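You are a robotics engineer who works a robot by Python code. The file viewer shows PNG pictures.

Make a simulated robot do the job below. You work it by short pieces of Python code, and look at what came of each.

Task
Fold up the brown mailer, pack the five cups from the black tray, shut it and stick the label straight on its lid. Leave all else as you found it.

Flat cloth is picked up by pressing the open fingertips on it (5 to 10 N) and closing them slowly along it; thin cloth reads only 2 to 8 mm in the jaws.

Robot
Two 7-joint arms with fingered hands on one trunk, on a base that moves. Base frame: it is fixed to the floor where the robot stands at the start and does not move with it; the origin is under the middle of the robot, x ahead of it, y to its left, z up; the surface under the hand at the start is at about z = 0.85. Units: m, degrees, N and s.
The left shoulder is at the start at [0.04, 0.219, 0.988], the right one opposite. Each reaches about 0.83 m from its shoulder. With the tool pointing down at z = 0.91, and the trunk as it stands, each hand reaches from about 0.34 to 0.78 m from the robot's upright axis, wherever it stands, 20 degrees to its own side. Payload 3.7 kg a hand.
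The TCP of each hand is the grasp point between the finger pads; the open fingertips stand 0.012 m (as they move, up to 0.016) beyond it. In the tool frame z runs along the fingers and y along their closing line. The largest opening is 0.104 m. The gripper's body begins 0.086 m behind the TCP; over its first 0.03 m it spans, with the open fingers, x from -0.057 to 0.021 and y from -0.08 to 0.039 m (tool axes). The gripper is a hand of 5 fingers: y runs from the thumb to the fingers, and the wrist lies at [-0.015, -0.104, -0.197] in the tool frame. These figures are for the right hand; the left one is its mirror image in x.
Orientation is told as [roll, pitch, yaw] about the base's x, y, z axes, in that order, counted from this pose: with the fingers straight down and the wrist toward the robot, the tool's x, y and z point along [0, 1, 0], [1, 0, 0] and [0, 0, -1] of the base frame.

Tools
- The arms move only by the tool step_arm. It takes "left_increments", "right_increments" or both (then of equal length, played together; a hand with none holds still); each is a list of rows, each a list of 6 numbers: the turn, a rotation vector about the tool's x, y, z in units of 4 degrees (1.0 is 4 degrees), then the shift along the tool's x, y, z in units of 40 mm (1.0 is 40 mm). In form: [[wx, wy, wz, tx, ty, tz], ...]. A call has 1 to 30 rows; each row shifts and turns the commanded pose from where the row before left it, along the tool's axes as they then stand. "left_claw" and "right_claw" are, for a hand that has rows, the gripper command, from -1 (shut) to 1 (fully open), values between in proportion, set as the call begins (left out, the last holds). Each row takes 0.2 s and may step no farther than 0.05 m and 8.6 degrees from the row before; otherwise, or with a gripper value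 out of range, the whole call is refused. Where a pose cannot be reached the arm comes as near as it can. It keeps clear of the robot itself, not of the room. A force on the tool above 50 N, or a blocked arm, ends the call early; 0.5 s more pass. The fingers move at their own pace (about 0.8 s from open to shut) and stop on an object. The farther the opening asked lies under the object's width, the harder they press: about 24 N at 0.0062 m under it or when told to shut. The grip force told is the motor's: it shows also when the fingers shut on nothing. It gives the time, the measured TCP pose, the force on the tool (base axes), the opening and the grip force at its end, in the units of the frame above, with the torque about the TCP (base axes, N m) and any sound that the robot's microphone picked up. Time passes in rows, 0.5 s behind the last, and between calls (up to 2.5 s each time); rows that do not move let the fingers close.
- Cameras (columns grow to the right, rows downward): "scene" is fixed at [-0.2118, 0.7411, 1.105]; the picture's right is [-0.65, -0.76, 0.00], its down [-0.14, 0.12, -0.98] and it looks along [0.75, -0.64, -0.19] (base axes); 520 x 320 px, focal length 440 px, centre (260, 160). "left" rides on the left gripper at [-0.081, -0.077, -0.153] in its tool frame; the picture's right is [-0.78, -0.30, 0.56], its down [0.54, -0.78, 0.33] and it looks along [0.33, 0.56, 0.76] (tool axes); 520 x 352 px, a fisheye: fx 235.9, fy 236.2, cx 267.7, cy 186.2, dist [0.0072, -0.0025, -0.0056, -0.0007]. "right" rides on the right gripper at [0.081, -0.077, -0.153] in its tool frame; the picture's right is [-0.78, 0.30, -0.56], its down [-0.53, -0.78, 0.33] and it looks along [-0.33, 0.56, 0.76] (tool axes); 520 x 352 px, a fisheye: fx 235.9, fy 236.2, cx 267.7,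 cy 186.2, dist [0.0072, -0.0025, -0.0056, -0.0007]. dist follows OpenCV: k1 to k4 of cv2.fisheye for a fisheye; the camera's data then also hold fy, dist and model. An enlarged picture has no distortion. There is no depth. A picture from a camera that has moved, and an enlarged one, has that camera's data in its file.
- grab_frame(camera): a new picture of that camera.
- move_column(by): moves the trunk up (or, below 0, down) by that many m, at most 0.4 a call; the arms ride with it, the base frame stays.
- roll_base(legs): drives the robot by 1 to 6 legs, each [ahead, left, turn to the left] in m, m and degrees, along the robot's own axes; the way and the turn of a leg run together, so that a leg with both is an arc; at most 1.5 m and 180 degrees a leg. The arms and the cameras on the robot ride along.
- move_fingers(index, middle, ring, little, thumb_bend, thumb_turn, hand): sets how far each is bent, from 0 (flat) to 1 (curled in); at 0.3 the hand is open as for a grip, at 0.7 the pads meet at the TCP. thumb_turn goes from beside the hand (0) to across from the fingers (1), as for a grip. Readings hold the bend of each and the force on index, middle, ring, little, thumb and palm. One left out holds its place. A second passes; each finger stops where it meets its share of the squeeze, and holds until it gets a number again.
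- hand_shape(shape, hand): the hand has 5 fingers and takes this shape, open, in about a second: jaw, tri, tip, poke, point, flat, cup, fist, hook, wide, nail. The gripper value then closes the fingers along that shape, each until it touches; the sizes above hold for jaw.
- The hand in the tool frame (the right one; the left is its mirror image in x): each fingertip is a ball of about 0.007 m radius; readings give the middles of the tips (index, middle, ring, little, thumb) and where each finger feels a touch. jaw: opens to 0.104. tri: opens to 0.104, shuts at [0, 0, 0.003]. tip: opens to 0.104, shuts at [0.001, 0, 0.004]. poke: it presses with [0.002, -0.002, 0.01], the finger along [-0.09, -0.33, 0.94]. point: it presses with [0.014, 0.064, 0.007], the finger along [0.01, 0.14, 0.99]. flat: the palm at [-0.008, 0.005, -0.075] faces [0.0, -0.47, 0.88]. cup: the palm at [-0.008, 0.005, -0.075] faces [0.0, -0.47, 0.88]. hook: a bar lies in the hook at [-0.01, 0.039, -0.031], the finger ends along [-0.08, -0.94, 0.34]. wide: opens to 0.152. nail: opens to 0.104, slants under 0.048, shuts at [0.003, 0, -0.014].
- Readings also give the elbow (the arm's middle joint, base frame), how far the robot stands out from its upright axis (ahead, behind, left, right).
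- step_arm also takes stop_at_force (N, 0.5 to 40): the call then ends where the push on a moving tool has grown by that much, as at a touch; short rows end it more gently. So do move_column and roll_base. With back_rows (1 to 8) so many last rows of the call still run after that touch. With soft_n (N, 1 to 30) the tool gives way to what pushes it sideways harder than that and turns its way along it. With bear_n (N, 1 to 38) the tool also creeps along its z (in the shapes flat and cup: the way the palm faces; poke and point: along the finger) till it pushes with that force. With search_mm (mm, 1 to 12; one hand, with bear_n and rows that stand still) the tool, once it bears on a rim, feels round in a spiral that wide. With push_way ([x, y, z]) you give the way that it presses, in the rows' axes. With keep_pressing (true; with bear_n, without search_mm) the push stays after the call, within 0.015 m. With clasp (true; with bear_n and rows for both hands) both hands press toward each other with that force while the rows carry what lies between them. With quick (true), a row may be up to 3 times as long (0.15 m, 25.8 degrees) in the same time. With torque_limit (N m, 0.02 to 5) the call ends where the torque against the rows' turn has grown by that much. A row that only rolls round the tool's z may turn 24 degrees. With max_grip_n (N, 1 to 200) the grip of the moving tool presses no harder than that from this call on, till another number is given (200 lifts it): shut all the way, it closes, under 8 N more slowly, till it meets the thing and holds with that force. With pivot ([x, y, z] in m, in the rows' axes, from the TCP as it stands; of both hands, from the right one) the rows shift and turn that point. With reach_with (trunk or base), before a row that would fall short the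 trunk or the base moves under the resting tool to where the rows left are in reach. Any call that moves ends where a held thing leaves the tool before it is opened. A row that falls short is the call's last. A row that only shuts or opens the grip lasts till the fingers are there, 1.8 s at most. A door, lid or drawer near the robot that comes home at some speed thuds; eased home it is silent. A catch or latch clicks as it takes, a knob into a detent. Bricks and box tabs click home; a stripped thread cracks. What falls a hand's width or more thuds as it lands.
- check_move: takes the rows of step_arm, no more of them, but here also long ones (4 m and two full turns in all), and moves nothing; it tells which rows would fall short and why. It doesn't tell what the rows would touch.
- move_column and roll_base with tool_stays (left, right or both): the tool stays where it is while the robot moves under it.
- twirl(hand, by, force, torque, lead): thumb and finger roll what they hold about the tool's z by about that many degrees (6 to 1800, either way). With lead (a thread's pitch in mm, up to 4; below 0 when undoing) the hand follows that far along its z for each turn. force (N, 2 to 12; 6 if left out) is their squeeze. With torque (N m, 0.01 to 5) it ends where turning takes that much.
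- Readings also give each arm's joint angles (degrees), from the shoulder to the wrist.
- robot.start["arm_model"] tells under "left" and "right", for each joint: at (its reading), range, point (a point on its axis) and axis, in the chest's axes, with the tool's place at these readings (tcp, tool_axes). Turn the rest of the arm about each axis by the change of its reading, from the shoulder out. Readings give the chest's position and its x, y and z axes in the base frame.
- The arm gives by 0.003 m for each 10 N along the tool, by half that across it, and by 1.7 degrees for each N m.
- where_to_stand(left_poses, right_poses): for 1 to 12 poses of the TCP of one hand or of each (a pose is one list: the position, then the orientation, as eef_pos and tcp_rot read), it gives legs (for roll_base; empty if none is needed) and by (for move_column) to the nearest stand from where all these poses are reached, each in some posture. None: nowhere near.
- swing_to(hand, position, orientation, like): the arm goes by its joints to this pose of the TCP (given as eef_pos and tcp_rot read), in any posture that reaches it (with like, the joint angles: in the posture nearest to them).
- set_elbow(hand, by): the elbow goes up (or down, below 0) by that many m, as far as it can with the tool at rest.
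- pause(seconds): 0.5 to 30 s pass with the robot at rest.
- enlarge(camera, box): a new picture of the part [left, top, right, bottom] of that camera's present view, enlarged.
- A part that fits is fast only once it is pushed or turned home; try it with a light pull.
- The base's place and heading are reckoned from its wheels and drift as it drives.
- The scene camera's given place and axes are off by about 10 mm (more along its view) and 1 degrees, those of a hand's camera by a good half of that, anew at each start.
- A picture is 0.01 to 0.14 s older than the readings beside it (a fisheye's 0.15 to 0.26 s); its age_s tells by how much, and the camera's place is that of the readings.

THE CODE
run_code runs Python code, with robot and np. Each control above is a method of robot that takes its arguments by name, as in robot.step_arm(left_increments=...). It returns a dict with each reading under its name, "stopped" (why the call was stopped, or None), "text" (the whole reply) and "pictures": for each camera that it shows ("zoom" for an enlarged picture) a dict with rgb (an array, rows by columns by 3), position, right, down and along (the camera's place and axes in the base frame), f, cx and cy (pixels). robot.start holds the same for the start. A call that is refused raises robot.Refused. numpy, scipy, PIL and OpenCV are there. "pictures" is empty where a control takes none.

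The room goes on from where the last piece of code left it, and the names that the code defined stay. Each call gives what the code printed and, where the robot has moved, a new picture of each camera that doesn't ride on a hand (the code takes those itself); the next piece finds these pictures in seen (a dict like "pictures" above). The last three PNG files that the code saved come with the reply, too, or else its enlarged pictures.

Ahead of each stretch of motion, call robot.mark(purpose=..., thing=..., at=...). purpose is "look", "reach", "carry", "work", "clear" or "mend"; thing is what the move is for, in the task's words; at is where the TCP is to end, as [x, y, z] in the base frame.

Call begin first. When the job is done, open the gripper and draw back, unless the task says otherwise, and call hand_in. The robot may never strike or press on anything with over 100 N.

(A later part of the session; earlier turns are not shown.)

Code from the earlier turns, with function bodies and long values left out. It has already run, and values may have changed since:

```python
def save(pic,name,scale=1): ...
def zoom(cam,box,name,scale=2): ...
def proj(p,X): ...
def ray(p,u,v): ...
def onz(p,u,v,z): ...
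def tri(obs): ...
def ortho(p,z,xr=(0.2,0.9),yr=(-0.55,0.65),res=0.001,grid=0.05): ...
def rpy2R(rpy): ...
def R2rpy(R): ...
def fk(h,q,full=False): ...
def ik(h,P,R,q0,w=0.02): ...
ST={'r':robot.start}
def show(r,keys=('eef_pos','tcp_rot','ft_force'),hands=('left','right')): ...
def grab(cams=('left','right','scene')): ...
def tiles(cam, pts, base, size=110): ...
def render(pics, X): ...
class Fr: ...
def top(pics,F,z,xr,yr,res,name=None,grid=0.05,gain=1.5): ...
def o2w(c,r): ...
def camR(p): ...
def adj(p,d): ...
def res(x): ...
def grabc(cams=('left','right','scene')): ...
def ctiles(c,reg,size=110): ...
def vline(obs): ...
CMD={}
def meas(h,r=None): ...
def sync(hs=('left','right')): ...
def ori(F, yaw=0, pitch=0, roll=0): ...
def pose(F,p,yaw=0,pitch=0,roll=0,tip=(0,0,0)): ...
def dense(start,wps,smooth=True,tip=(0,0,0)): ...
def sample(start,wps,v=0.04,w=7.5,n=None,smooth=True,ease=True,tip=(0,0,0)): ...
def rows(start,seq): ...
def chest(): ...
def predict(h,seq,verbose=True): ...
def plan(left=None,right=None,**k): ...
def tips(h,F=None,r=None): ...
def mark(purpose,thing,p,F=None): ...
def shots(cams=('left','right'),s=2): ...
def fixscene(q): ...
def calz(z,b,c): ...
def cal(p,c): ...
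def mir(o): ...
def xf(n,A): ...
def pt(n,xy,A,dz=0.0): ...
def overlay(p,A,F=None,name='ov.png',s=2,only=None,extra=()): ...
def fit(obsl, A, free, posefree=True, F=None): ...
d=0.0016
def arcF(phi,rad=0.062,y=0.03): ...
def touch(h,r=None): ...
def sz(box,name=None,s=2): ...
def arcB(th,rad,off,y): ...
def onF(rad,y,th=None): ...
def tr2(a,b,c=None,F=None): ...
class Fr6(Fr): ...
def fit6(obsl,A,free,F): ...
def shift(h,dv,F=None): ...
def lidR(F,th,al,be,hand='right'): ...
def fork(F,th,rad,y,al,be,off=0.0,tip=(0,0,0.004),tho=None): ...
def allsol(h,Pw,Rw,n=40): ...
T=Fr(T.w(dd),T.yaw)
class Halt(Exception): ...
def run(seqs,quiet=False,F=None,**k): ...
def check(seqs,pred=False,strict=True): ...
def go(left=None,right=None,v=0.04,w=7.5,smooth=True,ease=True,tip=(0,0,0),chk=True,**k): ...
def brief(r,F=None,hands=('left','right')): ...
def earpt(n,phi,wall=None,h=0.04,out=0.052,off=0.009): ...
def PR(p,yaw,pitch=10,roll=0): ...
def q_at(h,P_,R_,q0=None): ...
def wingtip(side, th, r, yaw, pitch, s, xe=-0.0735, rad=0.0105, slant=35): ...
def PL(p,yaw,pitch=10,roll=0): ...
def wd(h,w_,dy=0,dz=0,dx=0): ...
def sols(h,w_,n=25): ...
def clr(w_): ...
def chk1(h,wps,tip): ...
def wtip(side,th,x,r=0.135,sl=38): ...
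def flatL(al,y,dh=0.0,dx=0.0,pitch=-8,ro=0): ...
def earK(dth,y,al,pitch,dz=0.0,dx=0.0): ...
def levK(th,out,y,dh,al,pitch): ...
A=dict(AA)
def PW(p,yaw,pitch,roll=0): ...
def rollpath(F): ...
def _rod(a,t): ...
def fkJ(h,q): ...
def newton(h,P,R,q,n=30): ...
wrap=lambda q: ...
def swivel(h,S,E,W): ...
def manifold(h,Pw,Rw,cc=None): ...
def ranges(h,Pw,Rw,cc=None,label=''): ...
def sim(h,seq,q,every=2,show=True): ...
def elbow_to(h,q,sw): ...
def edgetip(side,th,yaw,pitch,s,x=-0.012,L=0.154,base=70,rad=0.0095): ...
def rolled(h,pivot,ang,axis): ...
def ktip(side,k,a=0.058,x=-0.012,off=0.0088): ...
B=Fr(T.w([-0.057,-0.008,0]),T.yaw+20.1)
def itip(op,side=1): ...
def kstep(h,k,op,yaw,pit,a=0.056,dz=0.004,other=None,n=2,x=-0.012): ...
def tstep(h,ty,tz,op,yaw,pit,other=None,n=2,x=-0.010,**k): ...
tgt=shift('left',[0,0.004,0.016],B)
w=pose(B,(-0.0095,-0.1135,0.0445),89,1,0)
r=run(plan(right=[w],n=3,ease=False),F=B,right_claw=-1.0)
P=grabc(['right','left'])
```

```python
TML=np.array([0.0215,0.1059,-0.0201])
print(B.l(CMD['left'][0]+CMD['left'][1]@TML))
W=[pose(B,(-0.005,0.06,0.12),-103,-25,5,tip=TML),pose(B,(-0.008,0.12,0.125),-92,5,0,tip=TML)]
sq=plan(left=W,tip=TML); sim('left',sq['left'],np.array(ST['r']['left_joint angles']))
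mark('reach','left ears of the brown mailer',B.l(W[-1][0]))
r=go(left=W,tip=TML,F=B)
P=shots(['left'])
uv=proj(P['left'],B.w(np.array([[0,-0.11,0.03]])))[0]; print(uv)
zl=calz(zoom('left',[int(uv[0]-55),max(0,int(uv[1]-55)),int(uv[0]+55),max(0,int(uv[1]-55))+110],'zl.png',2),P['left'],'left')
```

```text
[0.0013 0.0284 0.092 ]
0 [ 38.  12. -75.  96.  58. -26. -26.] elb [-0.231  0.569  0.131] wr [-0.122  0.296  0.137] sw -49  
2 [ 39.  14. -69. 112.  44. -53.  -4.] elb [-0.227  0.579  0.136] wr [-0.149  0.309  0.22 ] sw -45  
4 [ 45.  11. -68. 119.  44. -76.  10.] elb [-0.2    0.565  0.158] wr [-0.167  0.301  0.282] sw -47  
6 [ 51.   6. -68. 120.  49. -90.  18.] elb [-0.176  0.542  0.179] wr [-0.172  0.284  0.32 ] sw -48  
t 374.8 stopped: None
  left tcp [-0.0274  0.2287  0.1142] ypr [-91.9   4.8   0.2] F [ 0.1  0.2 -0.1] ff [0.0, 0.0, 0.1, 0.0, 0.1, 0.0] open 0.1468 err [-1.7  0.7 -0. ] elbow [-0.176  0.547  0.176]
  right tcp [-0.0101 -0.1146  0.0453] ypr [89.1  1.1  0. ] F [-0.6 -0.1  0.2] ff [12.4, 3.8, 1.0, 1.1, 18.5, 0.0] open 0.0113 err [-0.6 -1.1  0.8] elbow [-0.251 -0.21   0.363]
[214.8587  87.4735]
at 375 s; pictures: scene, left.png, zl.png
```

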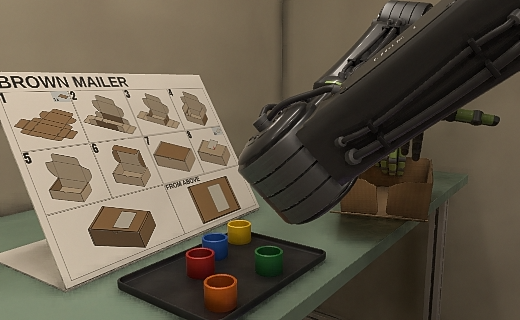

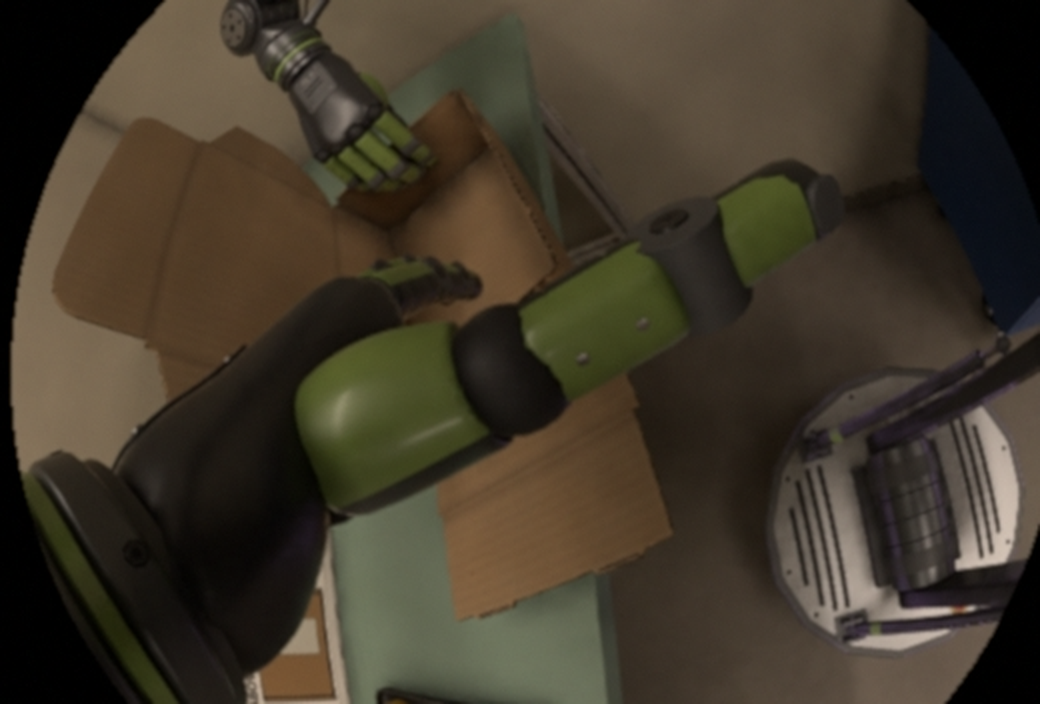

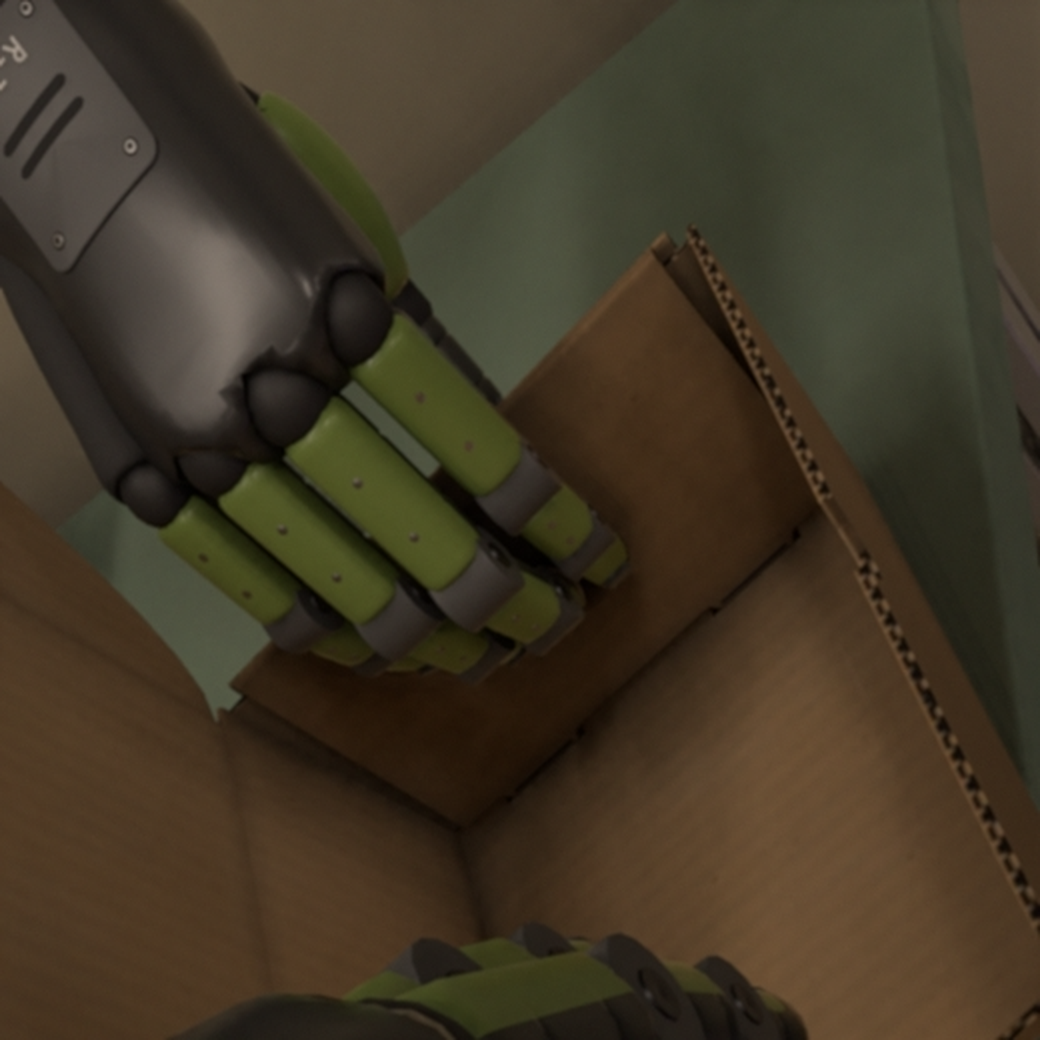

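```python
mark('work','right inner wall of the brown mailer',(-0.0095,-0.1135,0.039))
r=robot.pause(seconds=0.5); brief(r,B,hands=('right',))
w=pose(B,(-0.0095,-0.114,0.0395),89,3,0)
r=run(plan(right=[w],n=4,ease=False),F=B)
print(touch('right'))
P=grabc(['left']); zl=calz(zoom('left',[185,50,265,130],'zl.png',2),P['left'],'left')
```

```text
t 375.3 stopped: None
  right tcp [-0.0101 -0.1146  0.0453] ypr [89.1  1.1  0. ] F [-0.2  0.   0.5] ff [12.4, 3.8, 1.0, 1.0, 18.6, 0.1] open 0.0113 err [-0.6 -1.1  0.8] elbow [-0.251 -0.21   0.363]
t 376.4 stopped: None
  left tcp [-0.0283  0.23    0.1146] ypr [-91.9   4.8   0.2] F [-0.6 -0.1  0.9] ff [0.0, 0.1, 0.0, 0.0, 0.0, 0.1] open 0.1468 err [-2.5  2.1  0.4] elbow [-0.176  0.547  0.176]
  right tcp [-0.0098 -0.1134  0.0438] ypr [89.   2.9 -0.1] F [-1.6 -0.4  5.1] ff [13.3, 4.3, 1.1, 0.8, 19.7, 0.0] open 0.0113 err [-0.3  0.6  4.3] elbow [-0.254 -0.21   0.362]
[[-0.0157, -0.1058, 0.0397], [0.0012, -0.1075, 0.0411], [0.0173, -0.107, 0.0442], [0.0319, -0.1076, 0.0559], [-0.0105, -0.1155, 0.0431]]
at 376 s; pictures: scene, zl.png
```

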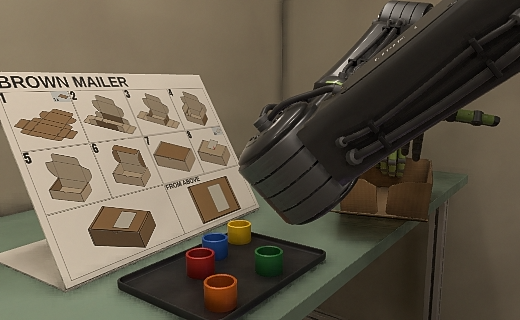

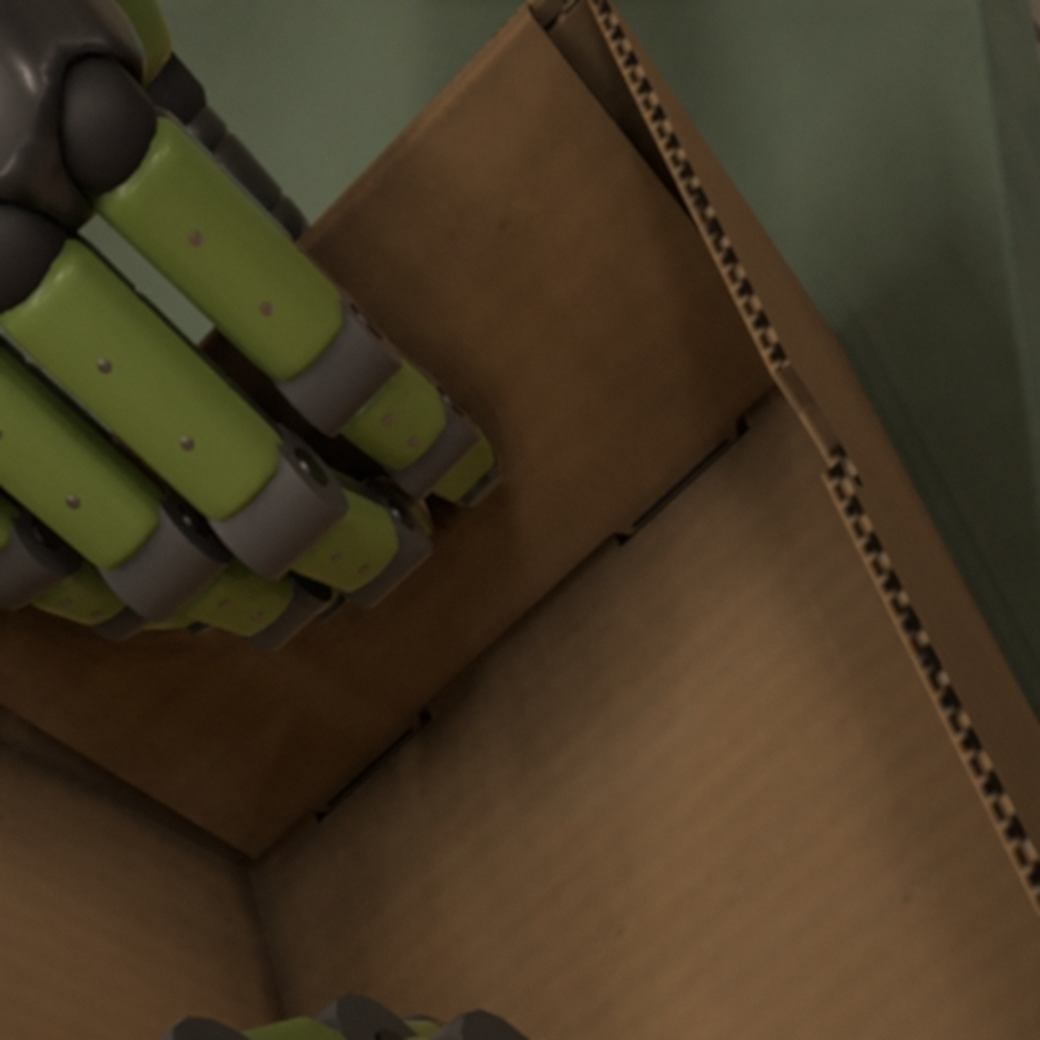

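```python
print([k for k in r.keys()])
w=pose(B,(-0.0095,-0.114,0.032),89,5,0)
r=run(plan(right=[w],n=5,ease=False),F=B)
print(touch('right'),r['right_fingertips'])
P=grabc(['left']); zl=calz(zoom('left',[200,70,260,130],'zl.png',2),P['left'],'left')
```

```text
['stopped', 'text', 'clock', 'left_eef_pos', 'left_tcp_rot', 'left_ft_force', 'left_ft_torque', 'left_opening', 'left_grip_force', 'left_shape', 'left_bend', 'left_finger forces', 'left_fingertips', 'left_joint angles', 'left_elbow', 'right_eef_pos', 'right_tcp_rot', 'right_ft_force', 'right_ft_torque', 'right_opening', 'right_grip_force', 'right_shape', 'right_bend', 'right_finger forces', 'right_fingertips', 'right_touch', 'right_joint angles', 'right_elbow', "right joints allow a turn about the tool's z of", 'trunk travel left (down, up)', 'robot x, y, heading', 'stands out', 'chest position', 'chest axes', 'stops so far', 'pictures']
t 377.7 stopped: None
  left tcp [-0.0282  0.2303  0.1148] ypr [-91.9   4.7   0.2] F [ 0.1  0.3 -0.6] ff [0.0, 0.0, 0.1, 0.1, 0.0, 0.0] open 0.1468 err [-2.5  2.4  0.6] elbow [-0.174  0.547  0.175]
  right tcp [-0.0092 -0.1135  0.0421] ypr [89.2  4.6 -0.2] F [-1.2 -1.5 17.3] ff [14.5, 5.0, 1.4, 0.3, 22.0, 0.0] open 0.01 err [ 0.3  0.5 10.1] elbow [-0.255 -0.212  0.36 ]
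[[-0.0158, -0.106, 0.0378], [0.0021, -0.1072, 0.0385], [0.0178, -0.1065, 0.0422], None, [-0.0099, -0.1152, 0.0415]] [[0.0072, 0.0121, 0.0046], [-0.0106, 0.0118, 0.0028], [-0.0268, 0.0116, -0.0007], [-0.0436, 0.0109, -0.0127], [0.0006, -0.0061, 0.0016]]
at 378 s; pictures: scene, zl.png
```

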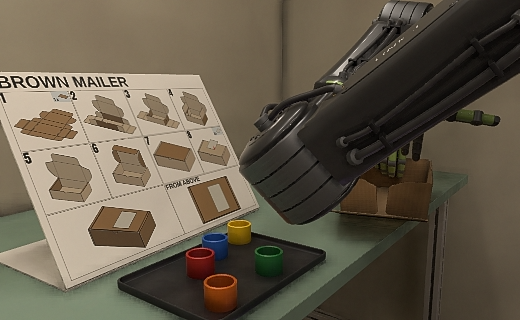

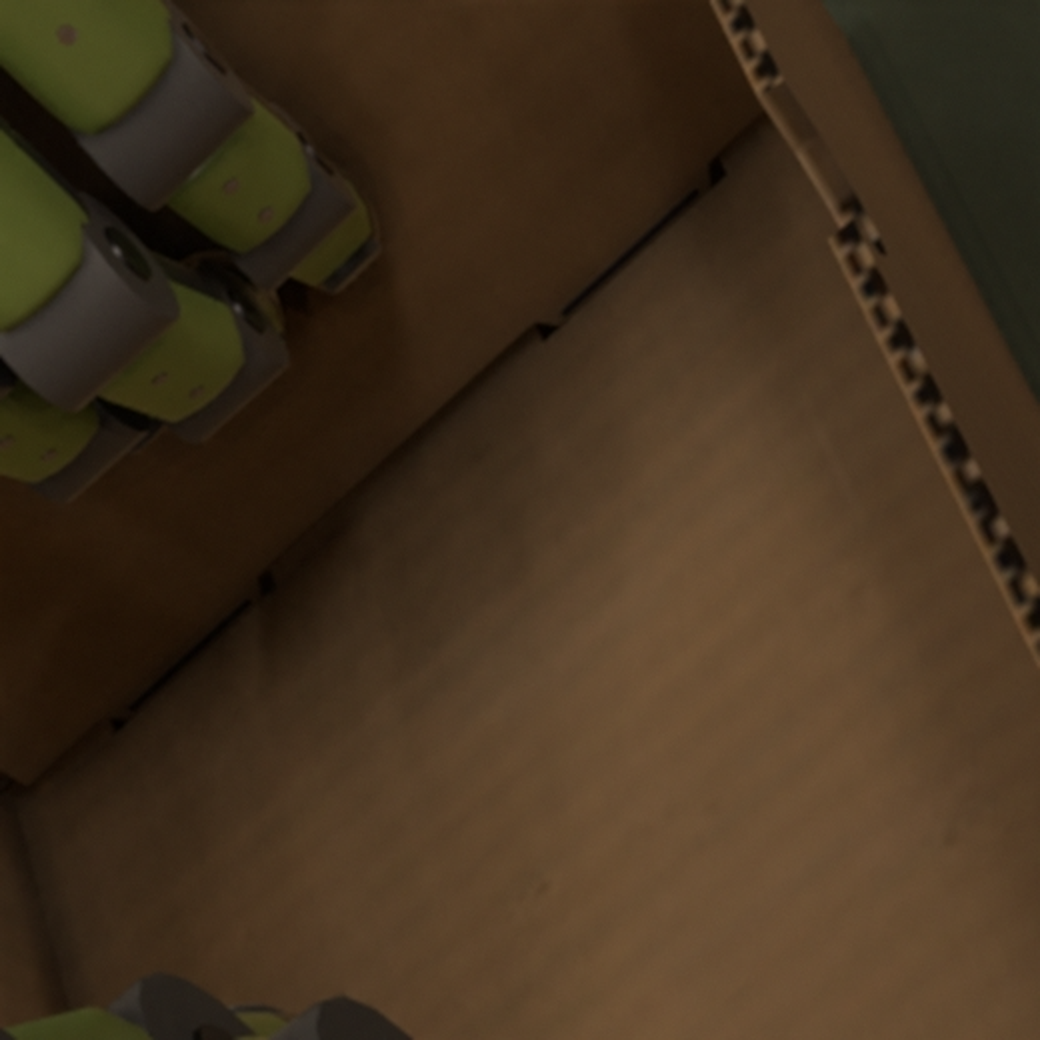

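```python
P=grabc(['right','left'])
zr=calz(zoom('right',[200,150,280,230],'zr.png',2),P['right'],'right')
zl2=calz(zoom('left',[270,240,345,315],'zl2.png',2),P['left'],'left')
zl3=calz(zoom('left',[212,36,262,86],'zl3.png',2),P['left'],'left')
```

```text
at 378 s; pictures: zr.png, zl2.png, zl3.png
```

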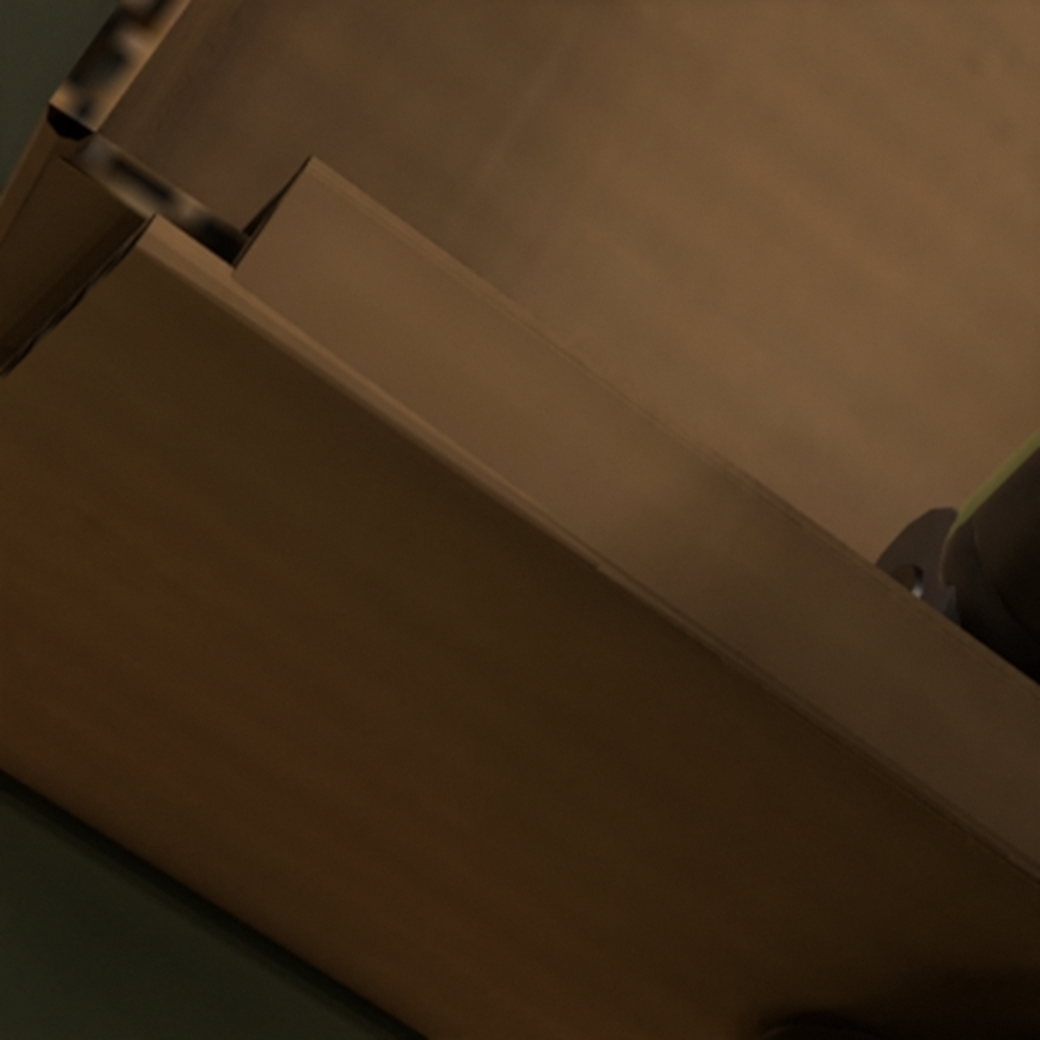

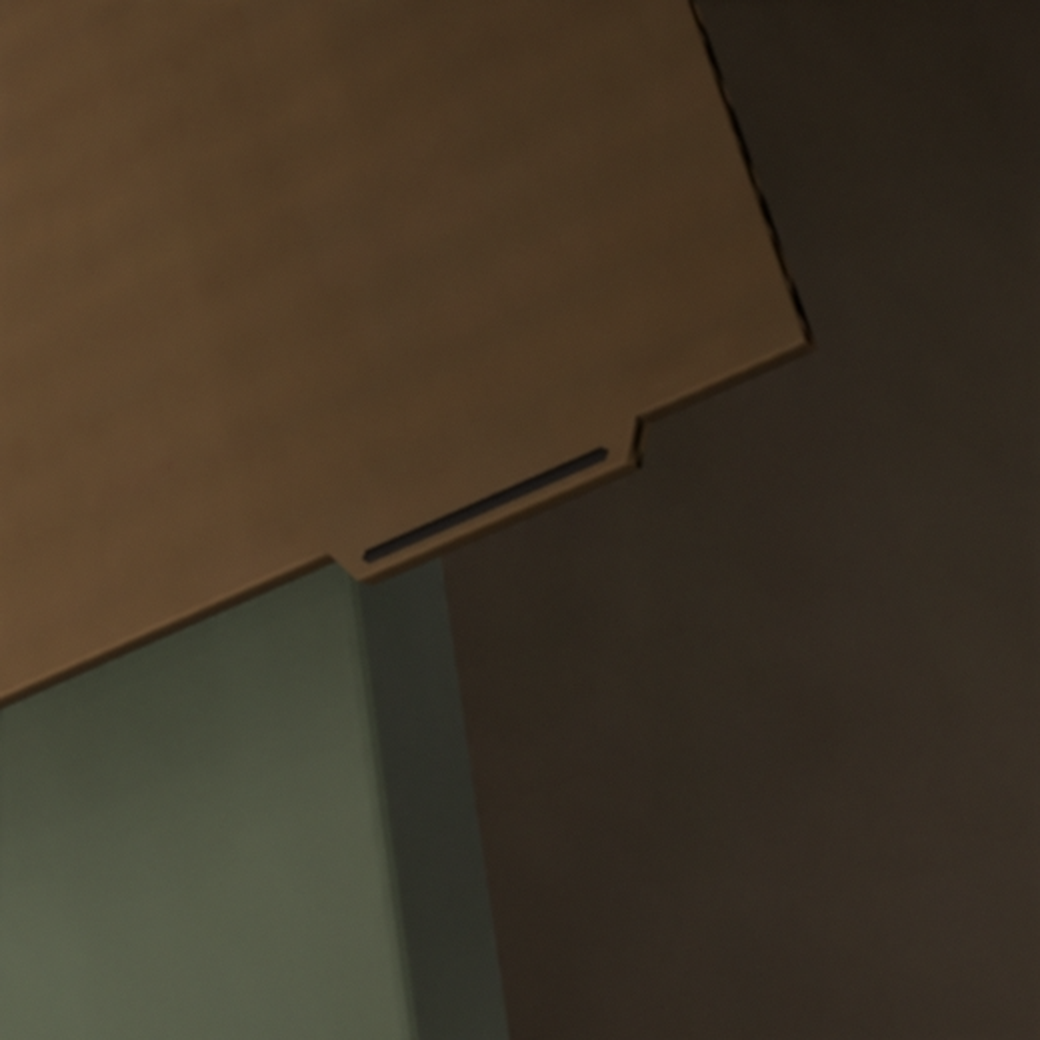

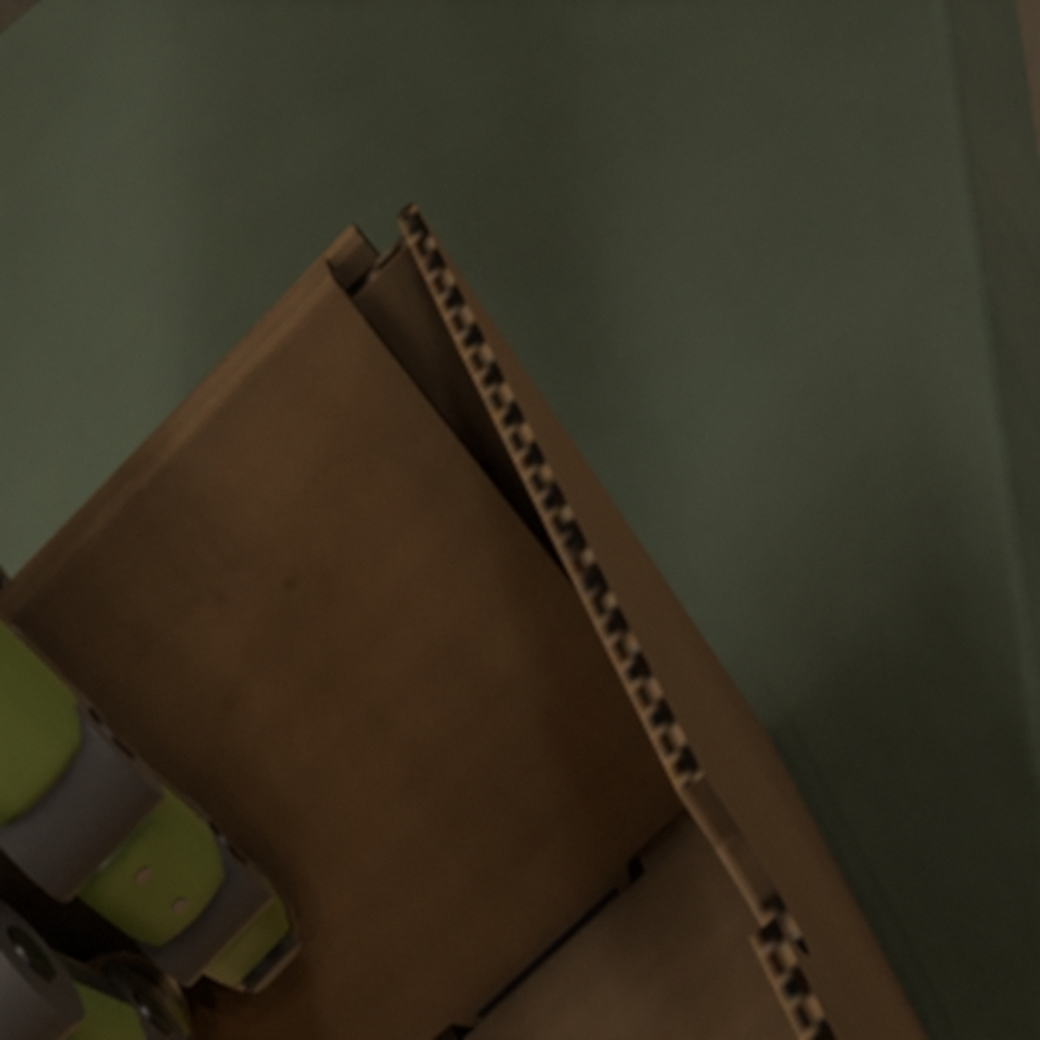

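```python
def R2(p,uv): return ray(p,(uv[0]+.5)/2-.5,(uv[1]+.5)/2-.5)
def on_plane(p,uv,F,axis,val):
    o=F.l(p['position']); w=F.R.T@R2(p,uv); return o+w*(val-o[axis])/w[axis]
def tri2(pa,ua,pb,ub,F):
    oa,ob=pa['position'],pb['position']; wa,wb=R2(pa,ua),R2(pb,ub)
    t=np.linalg.lstsq(np.c_[wa,-wb],ob-oa,rcond=None)[0]; a,b=oa+t[0]*wa,ob+t[1]*wb
    return np.round(F.l((a+b)/2),4),round(float(np.linalg.norm(a-b)),4)
print('cams',B.l(zr['position']),B.l(zl3['position']))
print('outer top front corner',tri2(zr,(155,215),zl3,(352,226),B))
print('bridge outer',tri2(zr,(233,268),zl3,(326,259),B))
print('bridge inner',tri2(zr,(312,157),zl3,(333,272),B))
print('front wall corner',tri2(zr,(75,115),zl3,(407,207),B))
# heights in the plane of the inner wall's face, seen by the left camera
for nm,uv in [('top',(335,276)),('bottom edge',(660,835)),('bottom edge2',(630,860)),('strip top',(560,940)),('strip low',(565,948)),('slot corner',(643,874))]:
    print(nm,np.round(on_plane(zl3,uv,B,1,-0.107),4))
```

```text
cams [-0.093  -0.1747  0.2015] [-0.107   0.297   0.2722]
outer top front corner (array([-0.0769, -0.1117,  0.0812]), 0.0051)
bridge outer (array([-0.0727, -0.1116,  0.0809]), 0.0051)
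bridge inner (array([-0.0726, -0.1054,  0.0825]), 0.0045)
front wall corner (array([-0.0823, -0.1089,  0.0798]), 0.0044)
top [-0.0701 -0.107   0.0816]
bottom edge [-0.0557 -0.107   0.0088]
bottom edge2 [-0.051  -0.107   0.0093]
strip top [-0.0378 -0.107   0.0082]
strip low [-0.0376 -0.107   0.0069]
slot corner [-0.0509 -0.107   0.0066]
at 378 s; pictures: none, as the robot has not moved
```

```python
KNOWN=set(r.keys())|{'left_touch','right_touch',"left joints allow a turn about the tool's z of"}
_b0=brief
def extra(r):
    for k in r:
        if k not in KNOWN: print('  ** ',k,r[k])
    for l in r['text'].split('\n'):
        if any(w in l.lower() for w in ('click','thud','sound','heard','crack')): print('  ** ',l)
if not hasattr(robot,'_wrapped'):
    _sa=robot.step_arm
    def step_arm_logged(**k):
        r=_sa(**k); extra(r); return r
    try: robot.step_arm=step_arm_logged; robot._wrapped=True
    except Exception as e: print('no wrap',e)
Bn=Fr(B.w([0,0.006,0]),B.yaw)   # where the box stands now
B2=Fr(T.w([-0.028,0.0,0]),T.yaw+3.7)
g=(-0.0095,-0.1195,0.0435)
Wr=[pose(Bn,g,89,2,0),pose(B2,g,89,2,0)]
Wl=[pose(B2,(0,0.172,0.095),-90,30,0,tip=TML)]
mark('carry','brown mailer',g,B2)
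sq=plan(right=Wr,left=Wl,tip={'left':TML},v=0.02,w=4,smooth=False); sim('left',sq['left'],np.array(ST['r']['left_joint angles']),3); sim('right',sq['right'],np.array(ST['r']['right_joint angles']),3)
r=run(plan(right=Wr[:1],n=2,ease=False),F=B,quiet=True); print(r['right_ft_force'])
r=go(right=Wr[1:],left=Wl,tip={'left':TML},v=0.02,w=4,F=B2)
B=B2; A.update(front=85,back=86,lid=0,outR=90,brR=90,inR=90,eFR=90,eBR=90,eFL=72,eBL=75,outL=10)
P=grabc(); overlay(P['left'],A,name='ov.png'); overlay(P['right'],A,name='ov2.png')
```

```text
0 [ 52.   6. -67. 118.  51. -91.  16.] elb [-0.172  0.543  0.185] wr [-0.163  0.284  0.323] sw -49  
3 [ 58.   6. -66. 109.  60. -96.   7.] elb [-0.152  0.544  0.214] wr [-0.117  0.281  0.34 ] sw -53  
6 [  64.    4.  -66.   99.   66. -102.   -4.] elb [-0.137  0.536  0.243] wr [-0.072  0.271  0.351] sw -56  
8 [  67.    3.  -67.   94.   68. -104.   -9.] elb [-0.131  0.53   0.256] wr [-0.052  0.265  0.354] sw -58  
0 [  87.   70. -113.   74.  130.  -76. -114.] elb [-0.25  -0.21   0.361] wr [ 0.017 -0.2    0.241] sw -110  
3 [  87.   72. -112.   75.  132.  -75. -111.] elb [-0.26  -0.215  0.362] wr [ 0.009 -0.21   0.244] sw -110  
6 [  88.   75. -112.   77.  133.  -71. -105.] elb [-0.272 -0.22   0.363] wr [-0.004 -0.215  0.244] sw -109  
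8 [  88.   76. -113.   78.  133.  -69. -102.] elb [-0.279 -0.223  0.363] wr [-0.01  -0.217  0.244] sw -109  
[-0.5, -0.3, -0.1]
t 380.8 stopped: None
  left tcp [-0.0217  0.2749  0.1302] ypr [-90.2  29.9  -0.2] F [ 0.4 -0.6  0. ] ff [0.0, 0.0, 0.1, 0.0, 0.0, 0.0] open 0.1468 err [-0.2  1.2 -0.3] elbow [-0.119  0.548  0.288]
  right tcp [-0.011  -0.1187  0.0433] ypr [89.1  1.8  0.1] F [-0.2  0.1 -0.4] ff [12.5, 4.4, 1.0, 0.2, 18.6, 0.0] open 0.0108 err [-1.5  0.8 -0.2] elbow [-0.284 -0.225  0.362]
at 381 s; pictures: scene, ov.png, ov2.png
```

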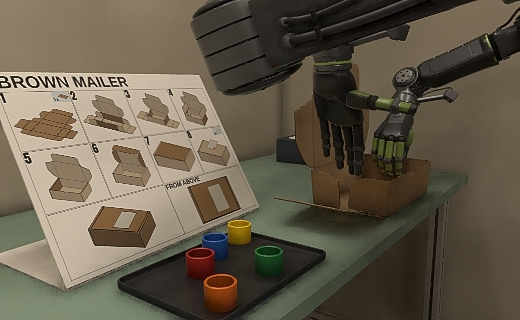

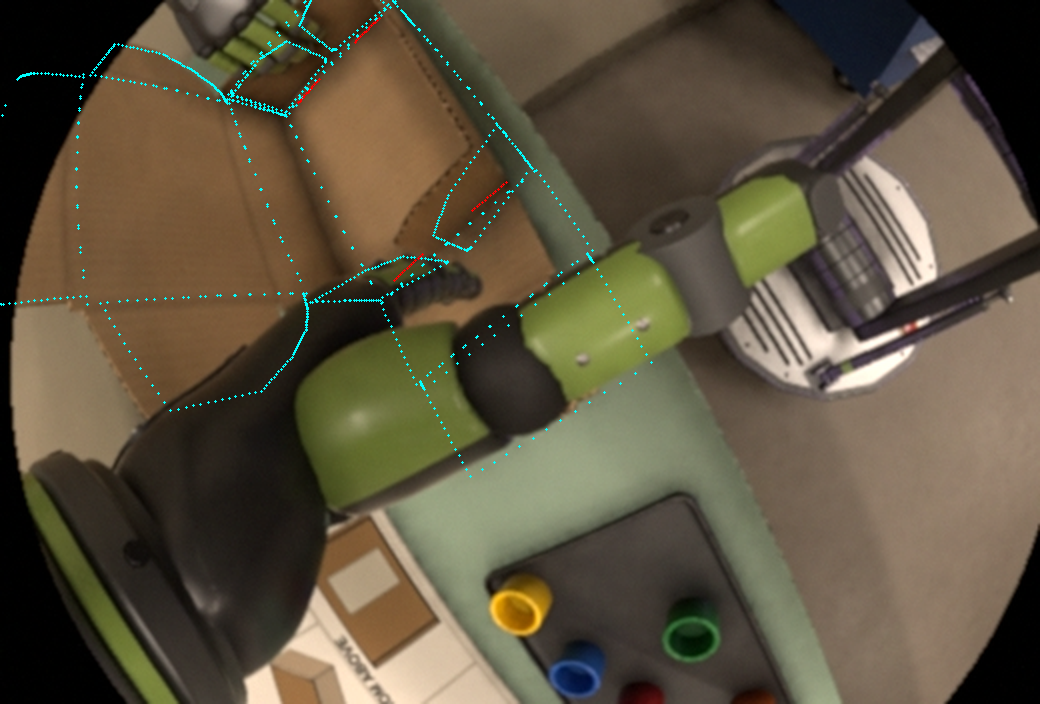

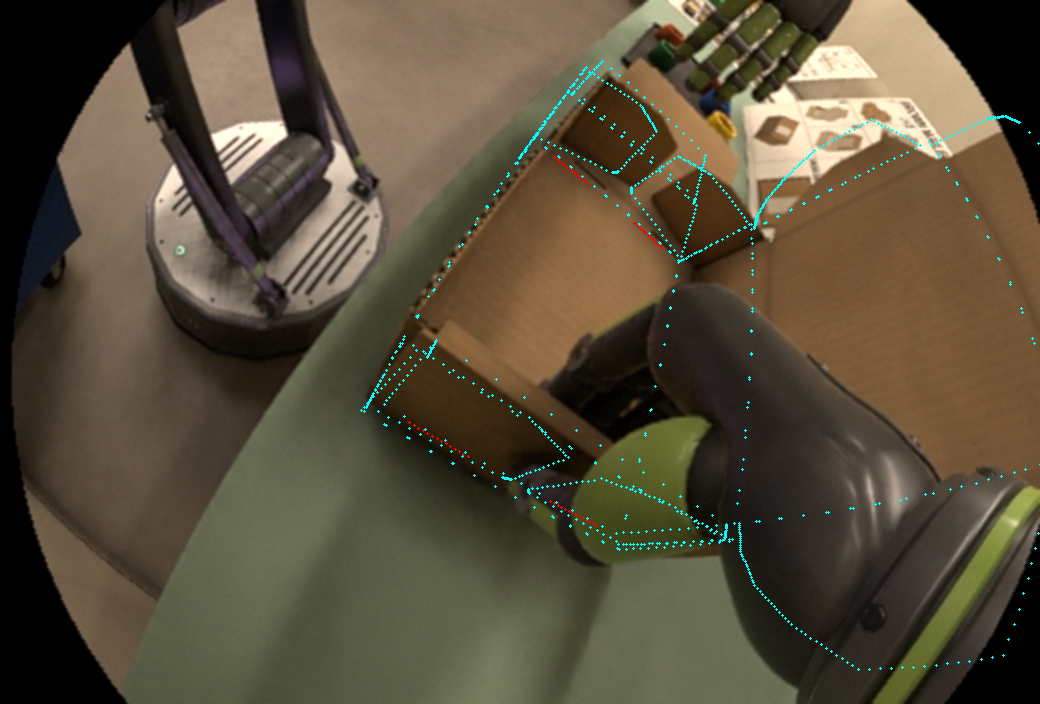

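```python
P=grabc()
zr=calz(zoom('right',[175,15,405,225],'zr.png',2),P['right'],'right')
zc1=calz(zoom('left',[225,235,405,352],'zc1.png',2),P['left'],'left')
zs=sz([260,120,450,240],'sc.png')
```

```text
at 381 s; pictures: zr.png, zc1.png, sc.png
```

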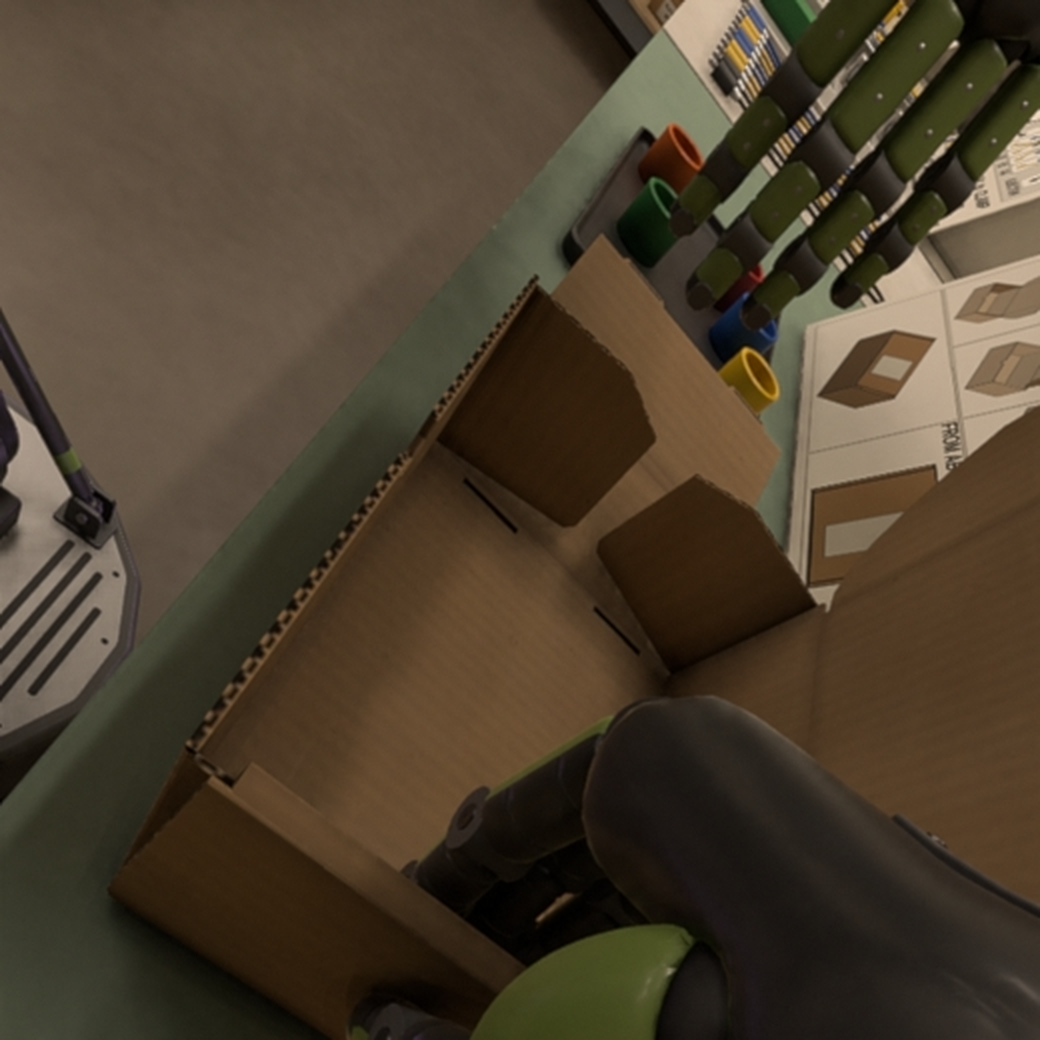

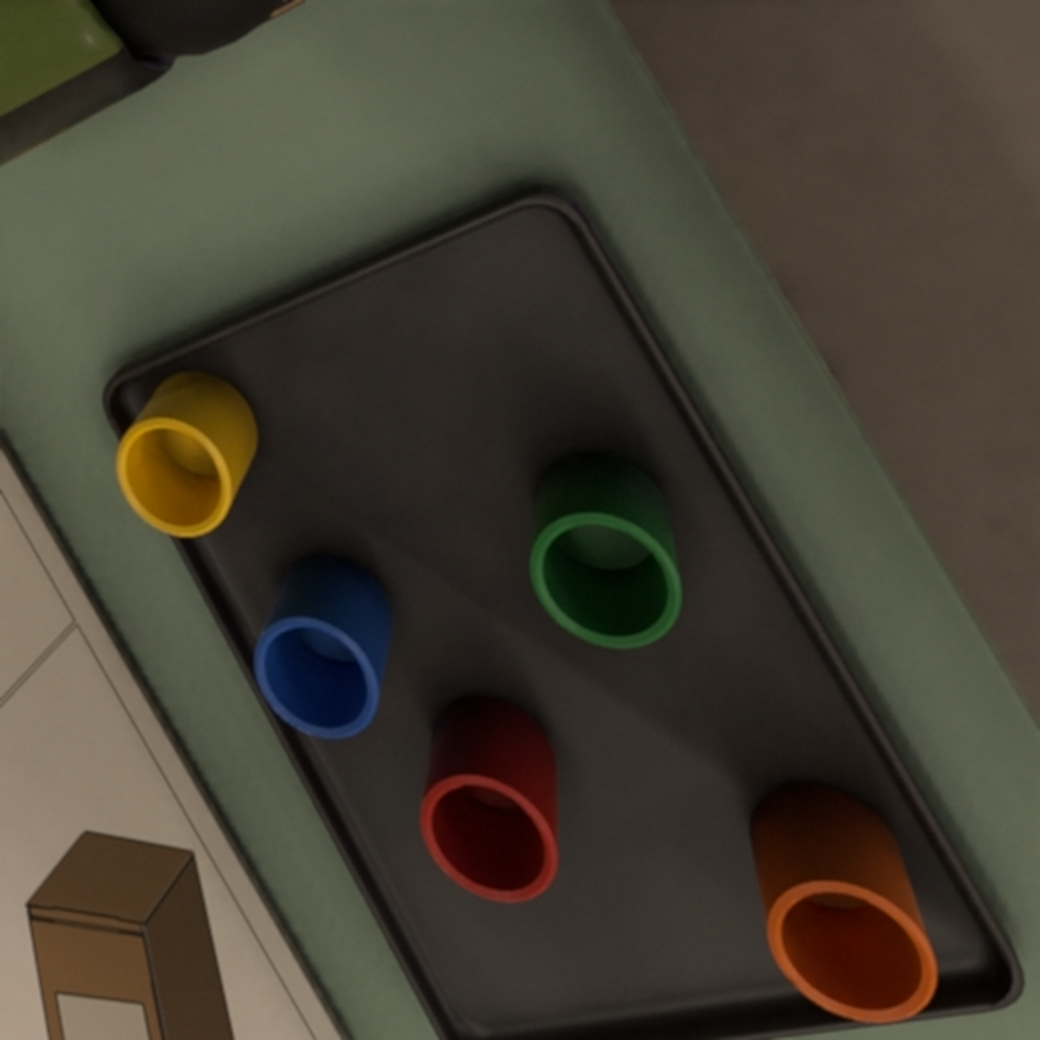

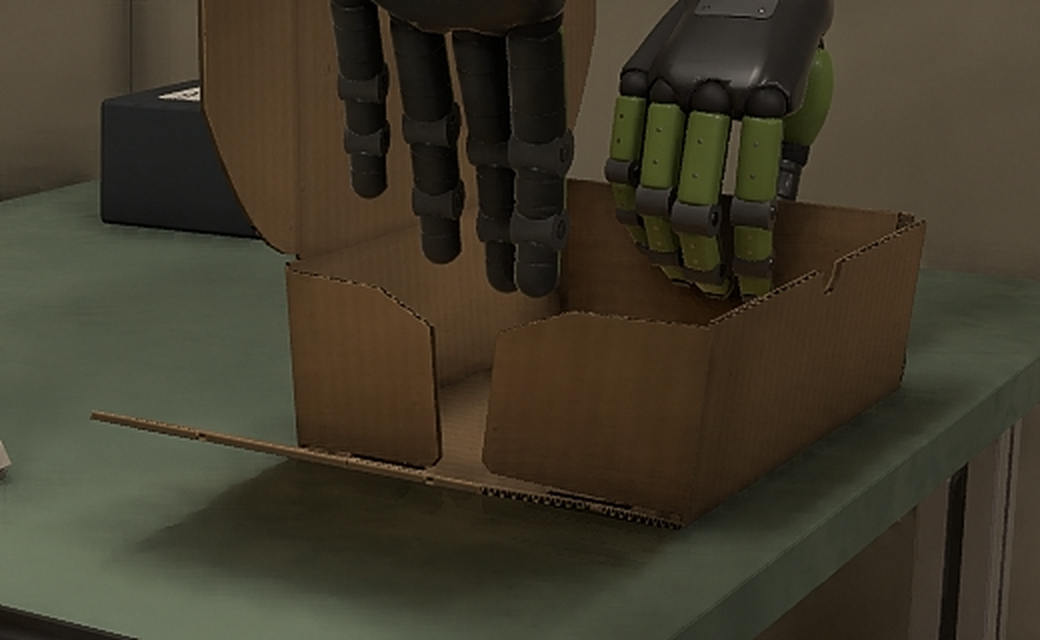

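```python
obs=[(zr,(110,890),'outR',(-0.0785,-0.1212),-d),(zr,(210,778),'outR',(-0.0785,-0.1955),-d),(zr,(190,747),'front',(-0.151,-0.1187),0),(zr,(537,277),'front',(-0.151,0.1187),0),
(zr,(465,480),'base',(-0.057,0.115),d),(zr,(516,531),'base',(-0.025,0.115),d),(zr,(595,608),'base',(0.025,0.115),d),(zr,(638,653),'base',(0.057,0.115),d),
(zr,(822,605),'back',(0.1505,0.1187),0),(zr,(655,438),'eFL',(-0.133,0.1915),0),(zr,(696,476),'eBL',(0.133,0.1915),0),(zr,(602,235),'inL',(-0.0712,0.274),0),(zr,(779,454),'inL',(0.0712,0.274),0),
(zs,(708,324),'front',(-0.151,0.1187),0),(zs,(922,221),'front',(-0.151,-0.1187),0),(zs,(288,262),'back',(0.1505,0.1187),0),(zs,(92,413),'inL',(0.0712,0.274),0),(zs,(482,490),'inL',(-0.0712,0.274),0),(zs,(683,525),'base',(-0.0785,0.1212),0),(zs,(435,326),'eBL',(0.133,0.1915),0),(zs,(497,334),'eFL',(-0.133,0.1915),0)]
G6,AA=fit6(obs,A,['front','back','eFL','eBL','outL'],B)
G,AA2=fit(obs[:13],A,['front','back','eFL','eBL','outL'])
G,AA2=fit(obs,A,['front','back','eFL','eBL','outL'])
zc2=sz([175,205,305,320],'sc.png')
print(touch('right'))
```

```text
origin in T [-0.0208  0.005   0.0015] ypr in T [-0.  -0.2  0.5] {'front': 84.8, 'back': 84.4, 'eFL': 78.1, 'eBL': 76.3, 'outL': 18.0} res [1.2 0.  1.  2.2 1.4 0.9 1.6 0.4 2.2 1.7 2.2 4.  2.6 2.5 0.6 1.3 3.  3.7 1.7 2.9 2.5]
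origin in T [-0.0198  0.0067  0.    ] yaw in T -0.10 {'front': 83.5, 'back': 83.2, 'eFL': 78.9, 'eBL': 71.6, 'outL': 20.7} res [2.8 2.4 2.6 3.6 2.4 2.2 2.5 1.5 3.2 2.2 0.5 1.  0.9]
origin in T [-0.0205  0.0058  0.    ] yaw in T 0.05 {'front': 83.9, 'back': 83.6, 'eFL': 79.1, 'eBL': 77.7, 'outL': 19.6} res [1.7 1.4 1.7 4.  3.  2.6 3.3 2.1 3.8 3.1 3.5 3.8 2.7 0.2 1.  3.7 2.7 4.  2.2 2.1 1.1]
[[-0.0173, -0.1109, 0.0389], [-0.0001, -0.1115, 0.0395], [0.0162, -0.1127, 0.0437], [0.0309, -0.1135, 0.0554], [-0.012, -0.1191, 0.042]]
at 381 s; pictures: sc.png
```

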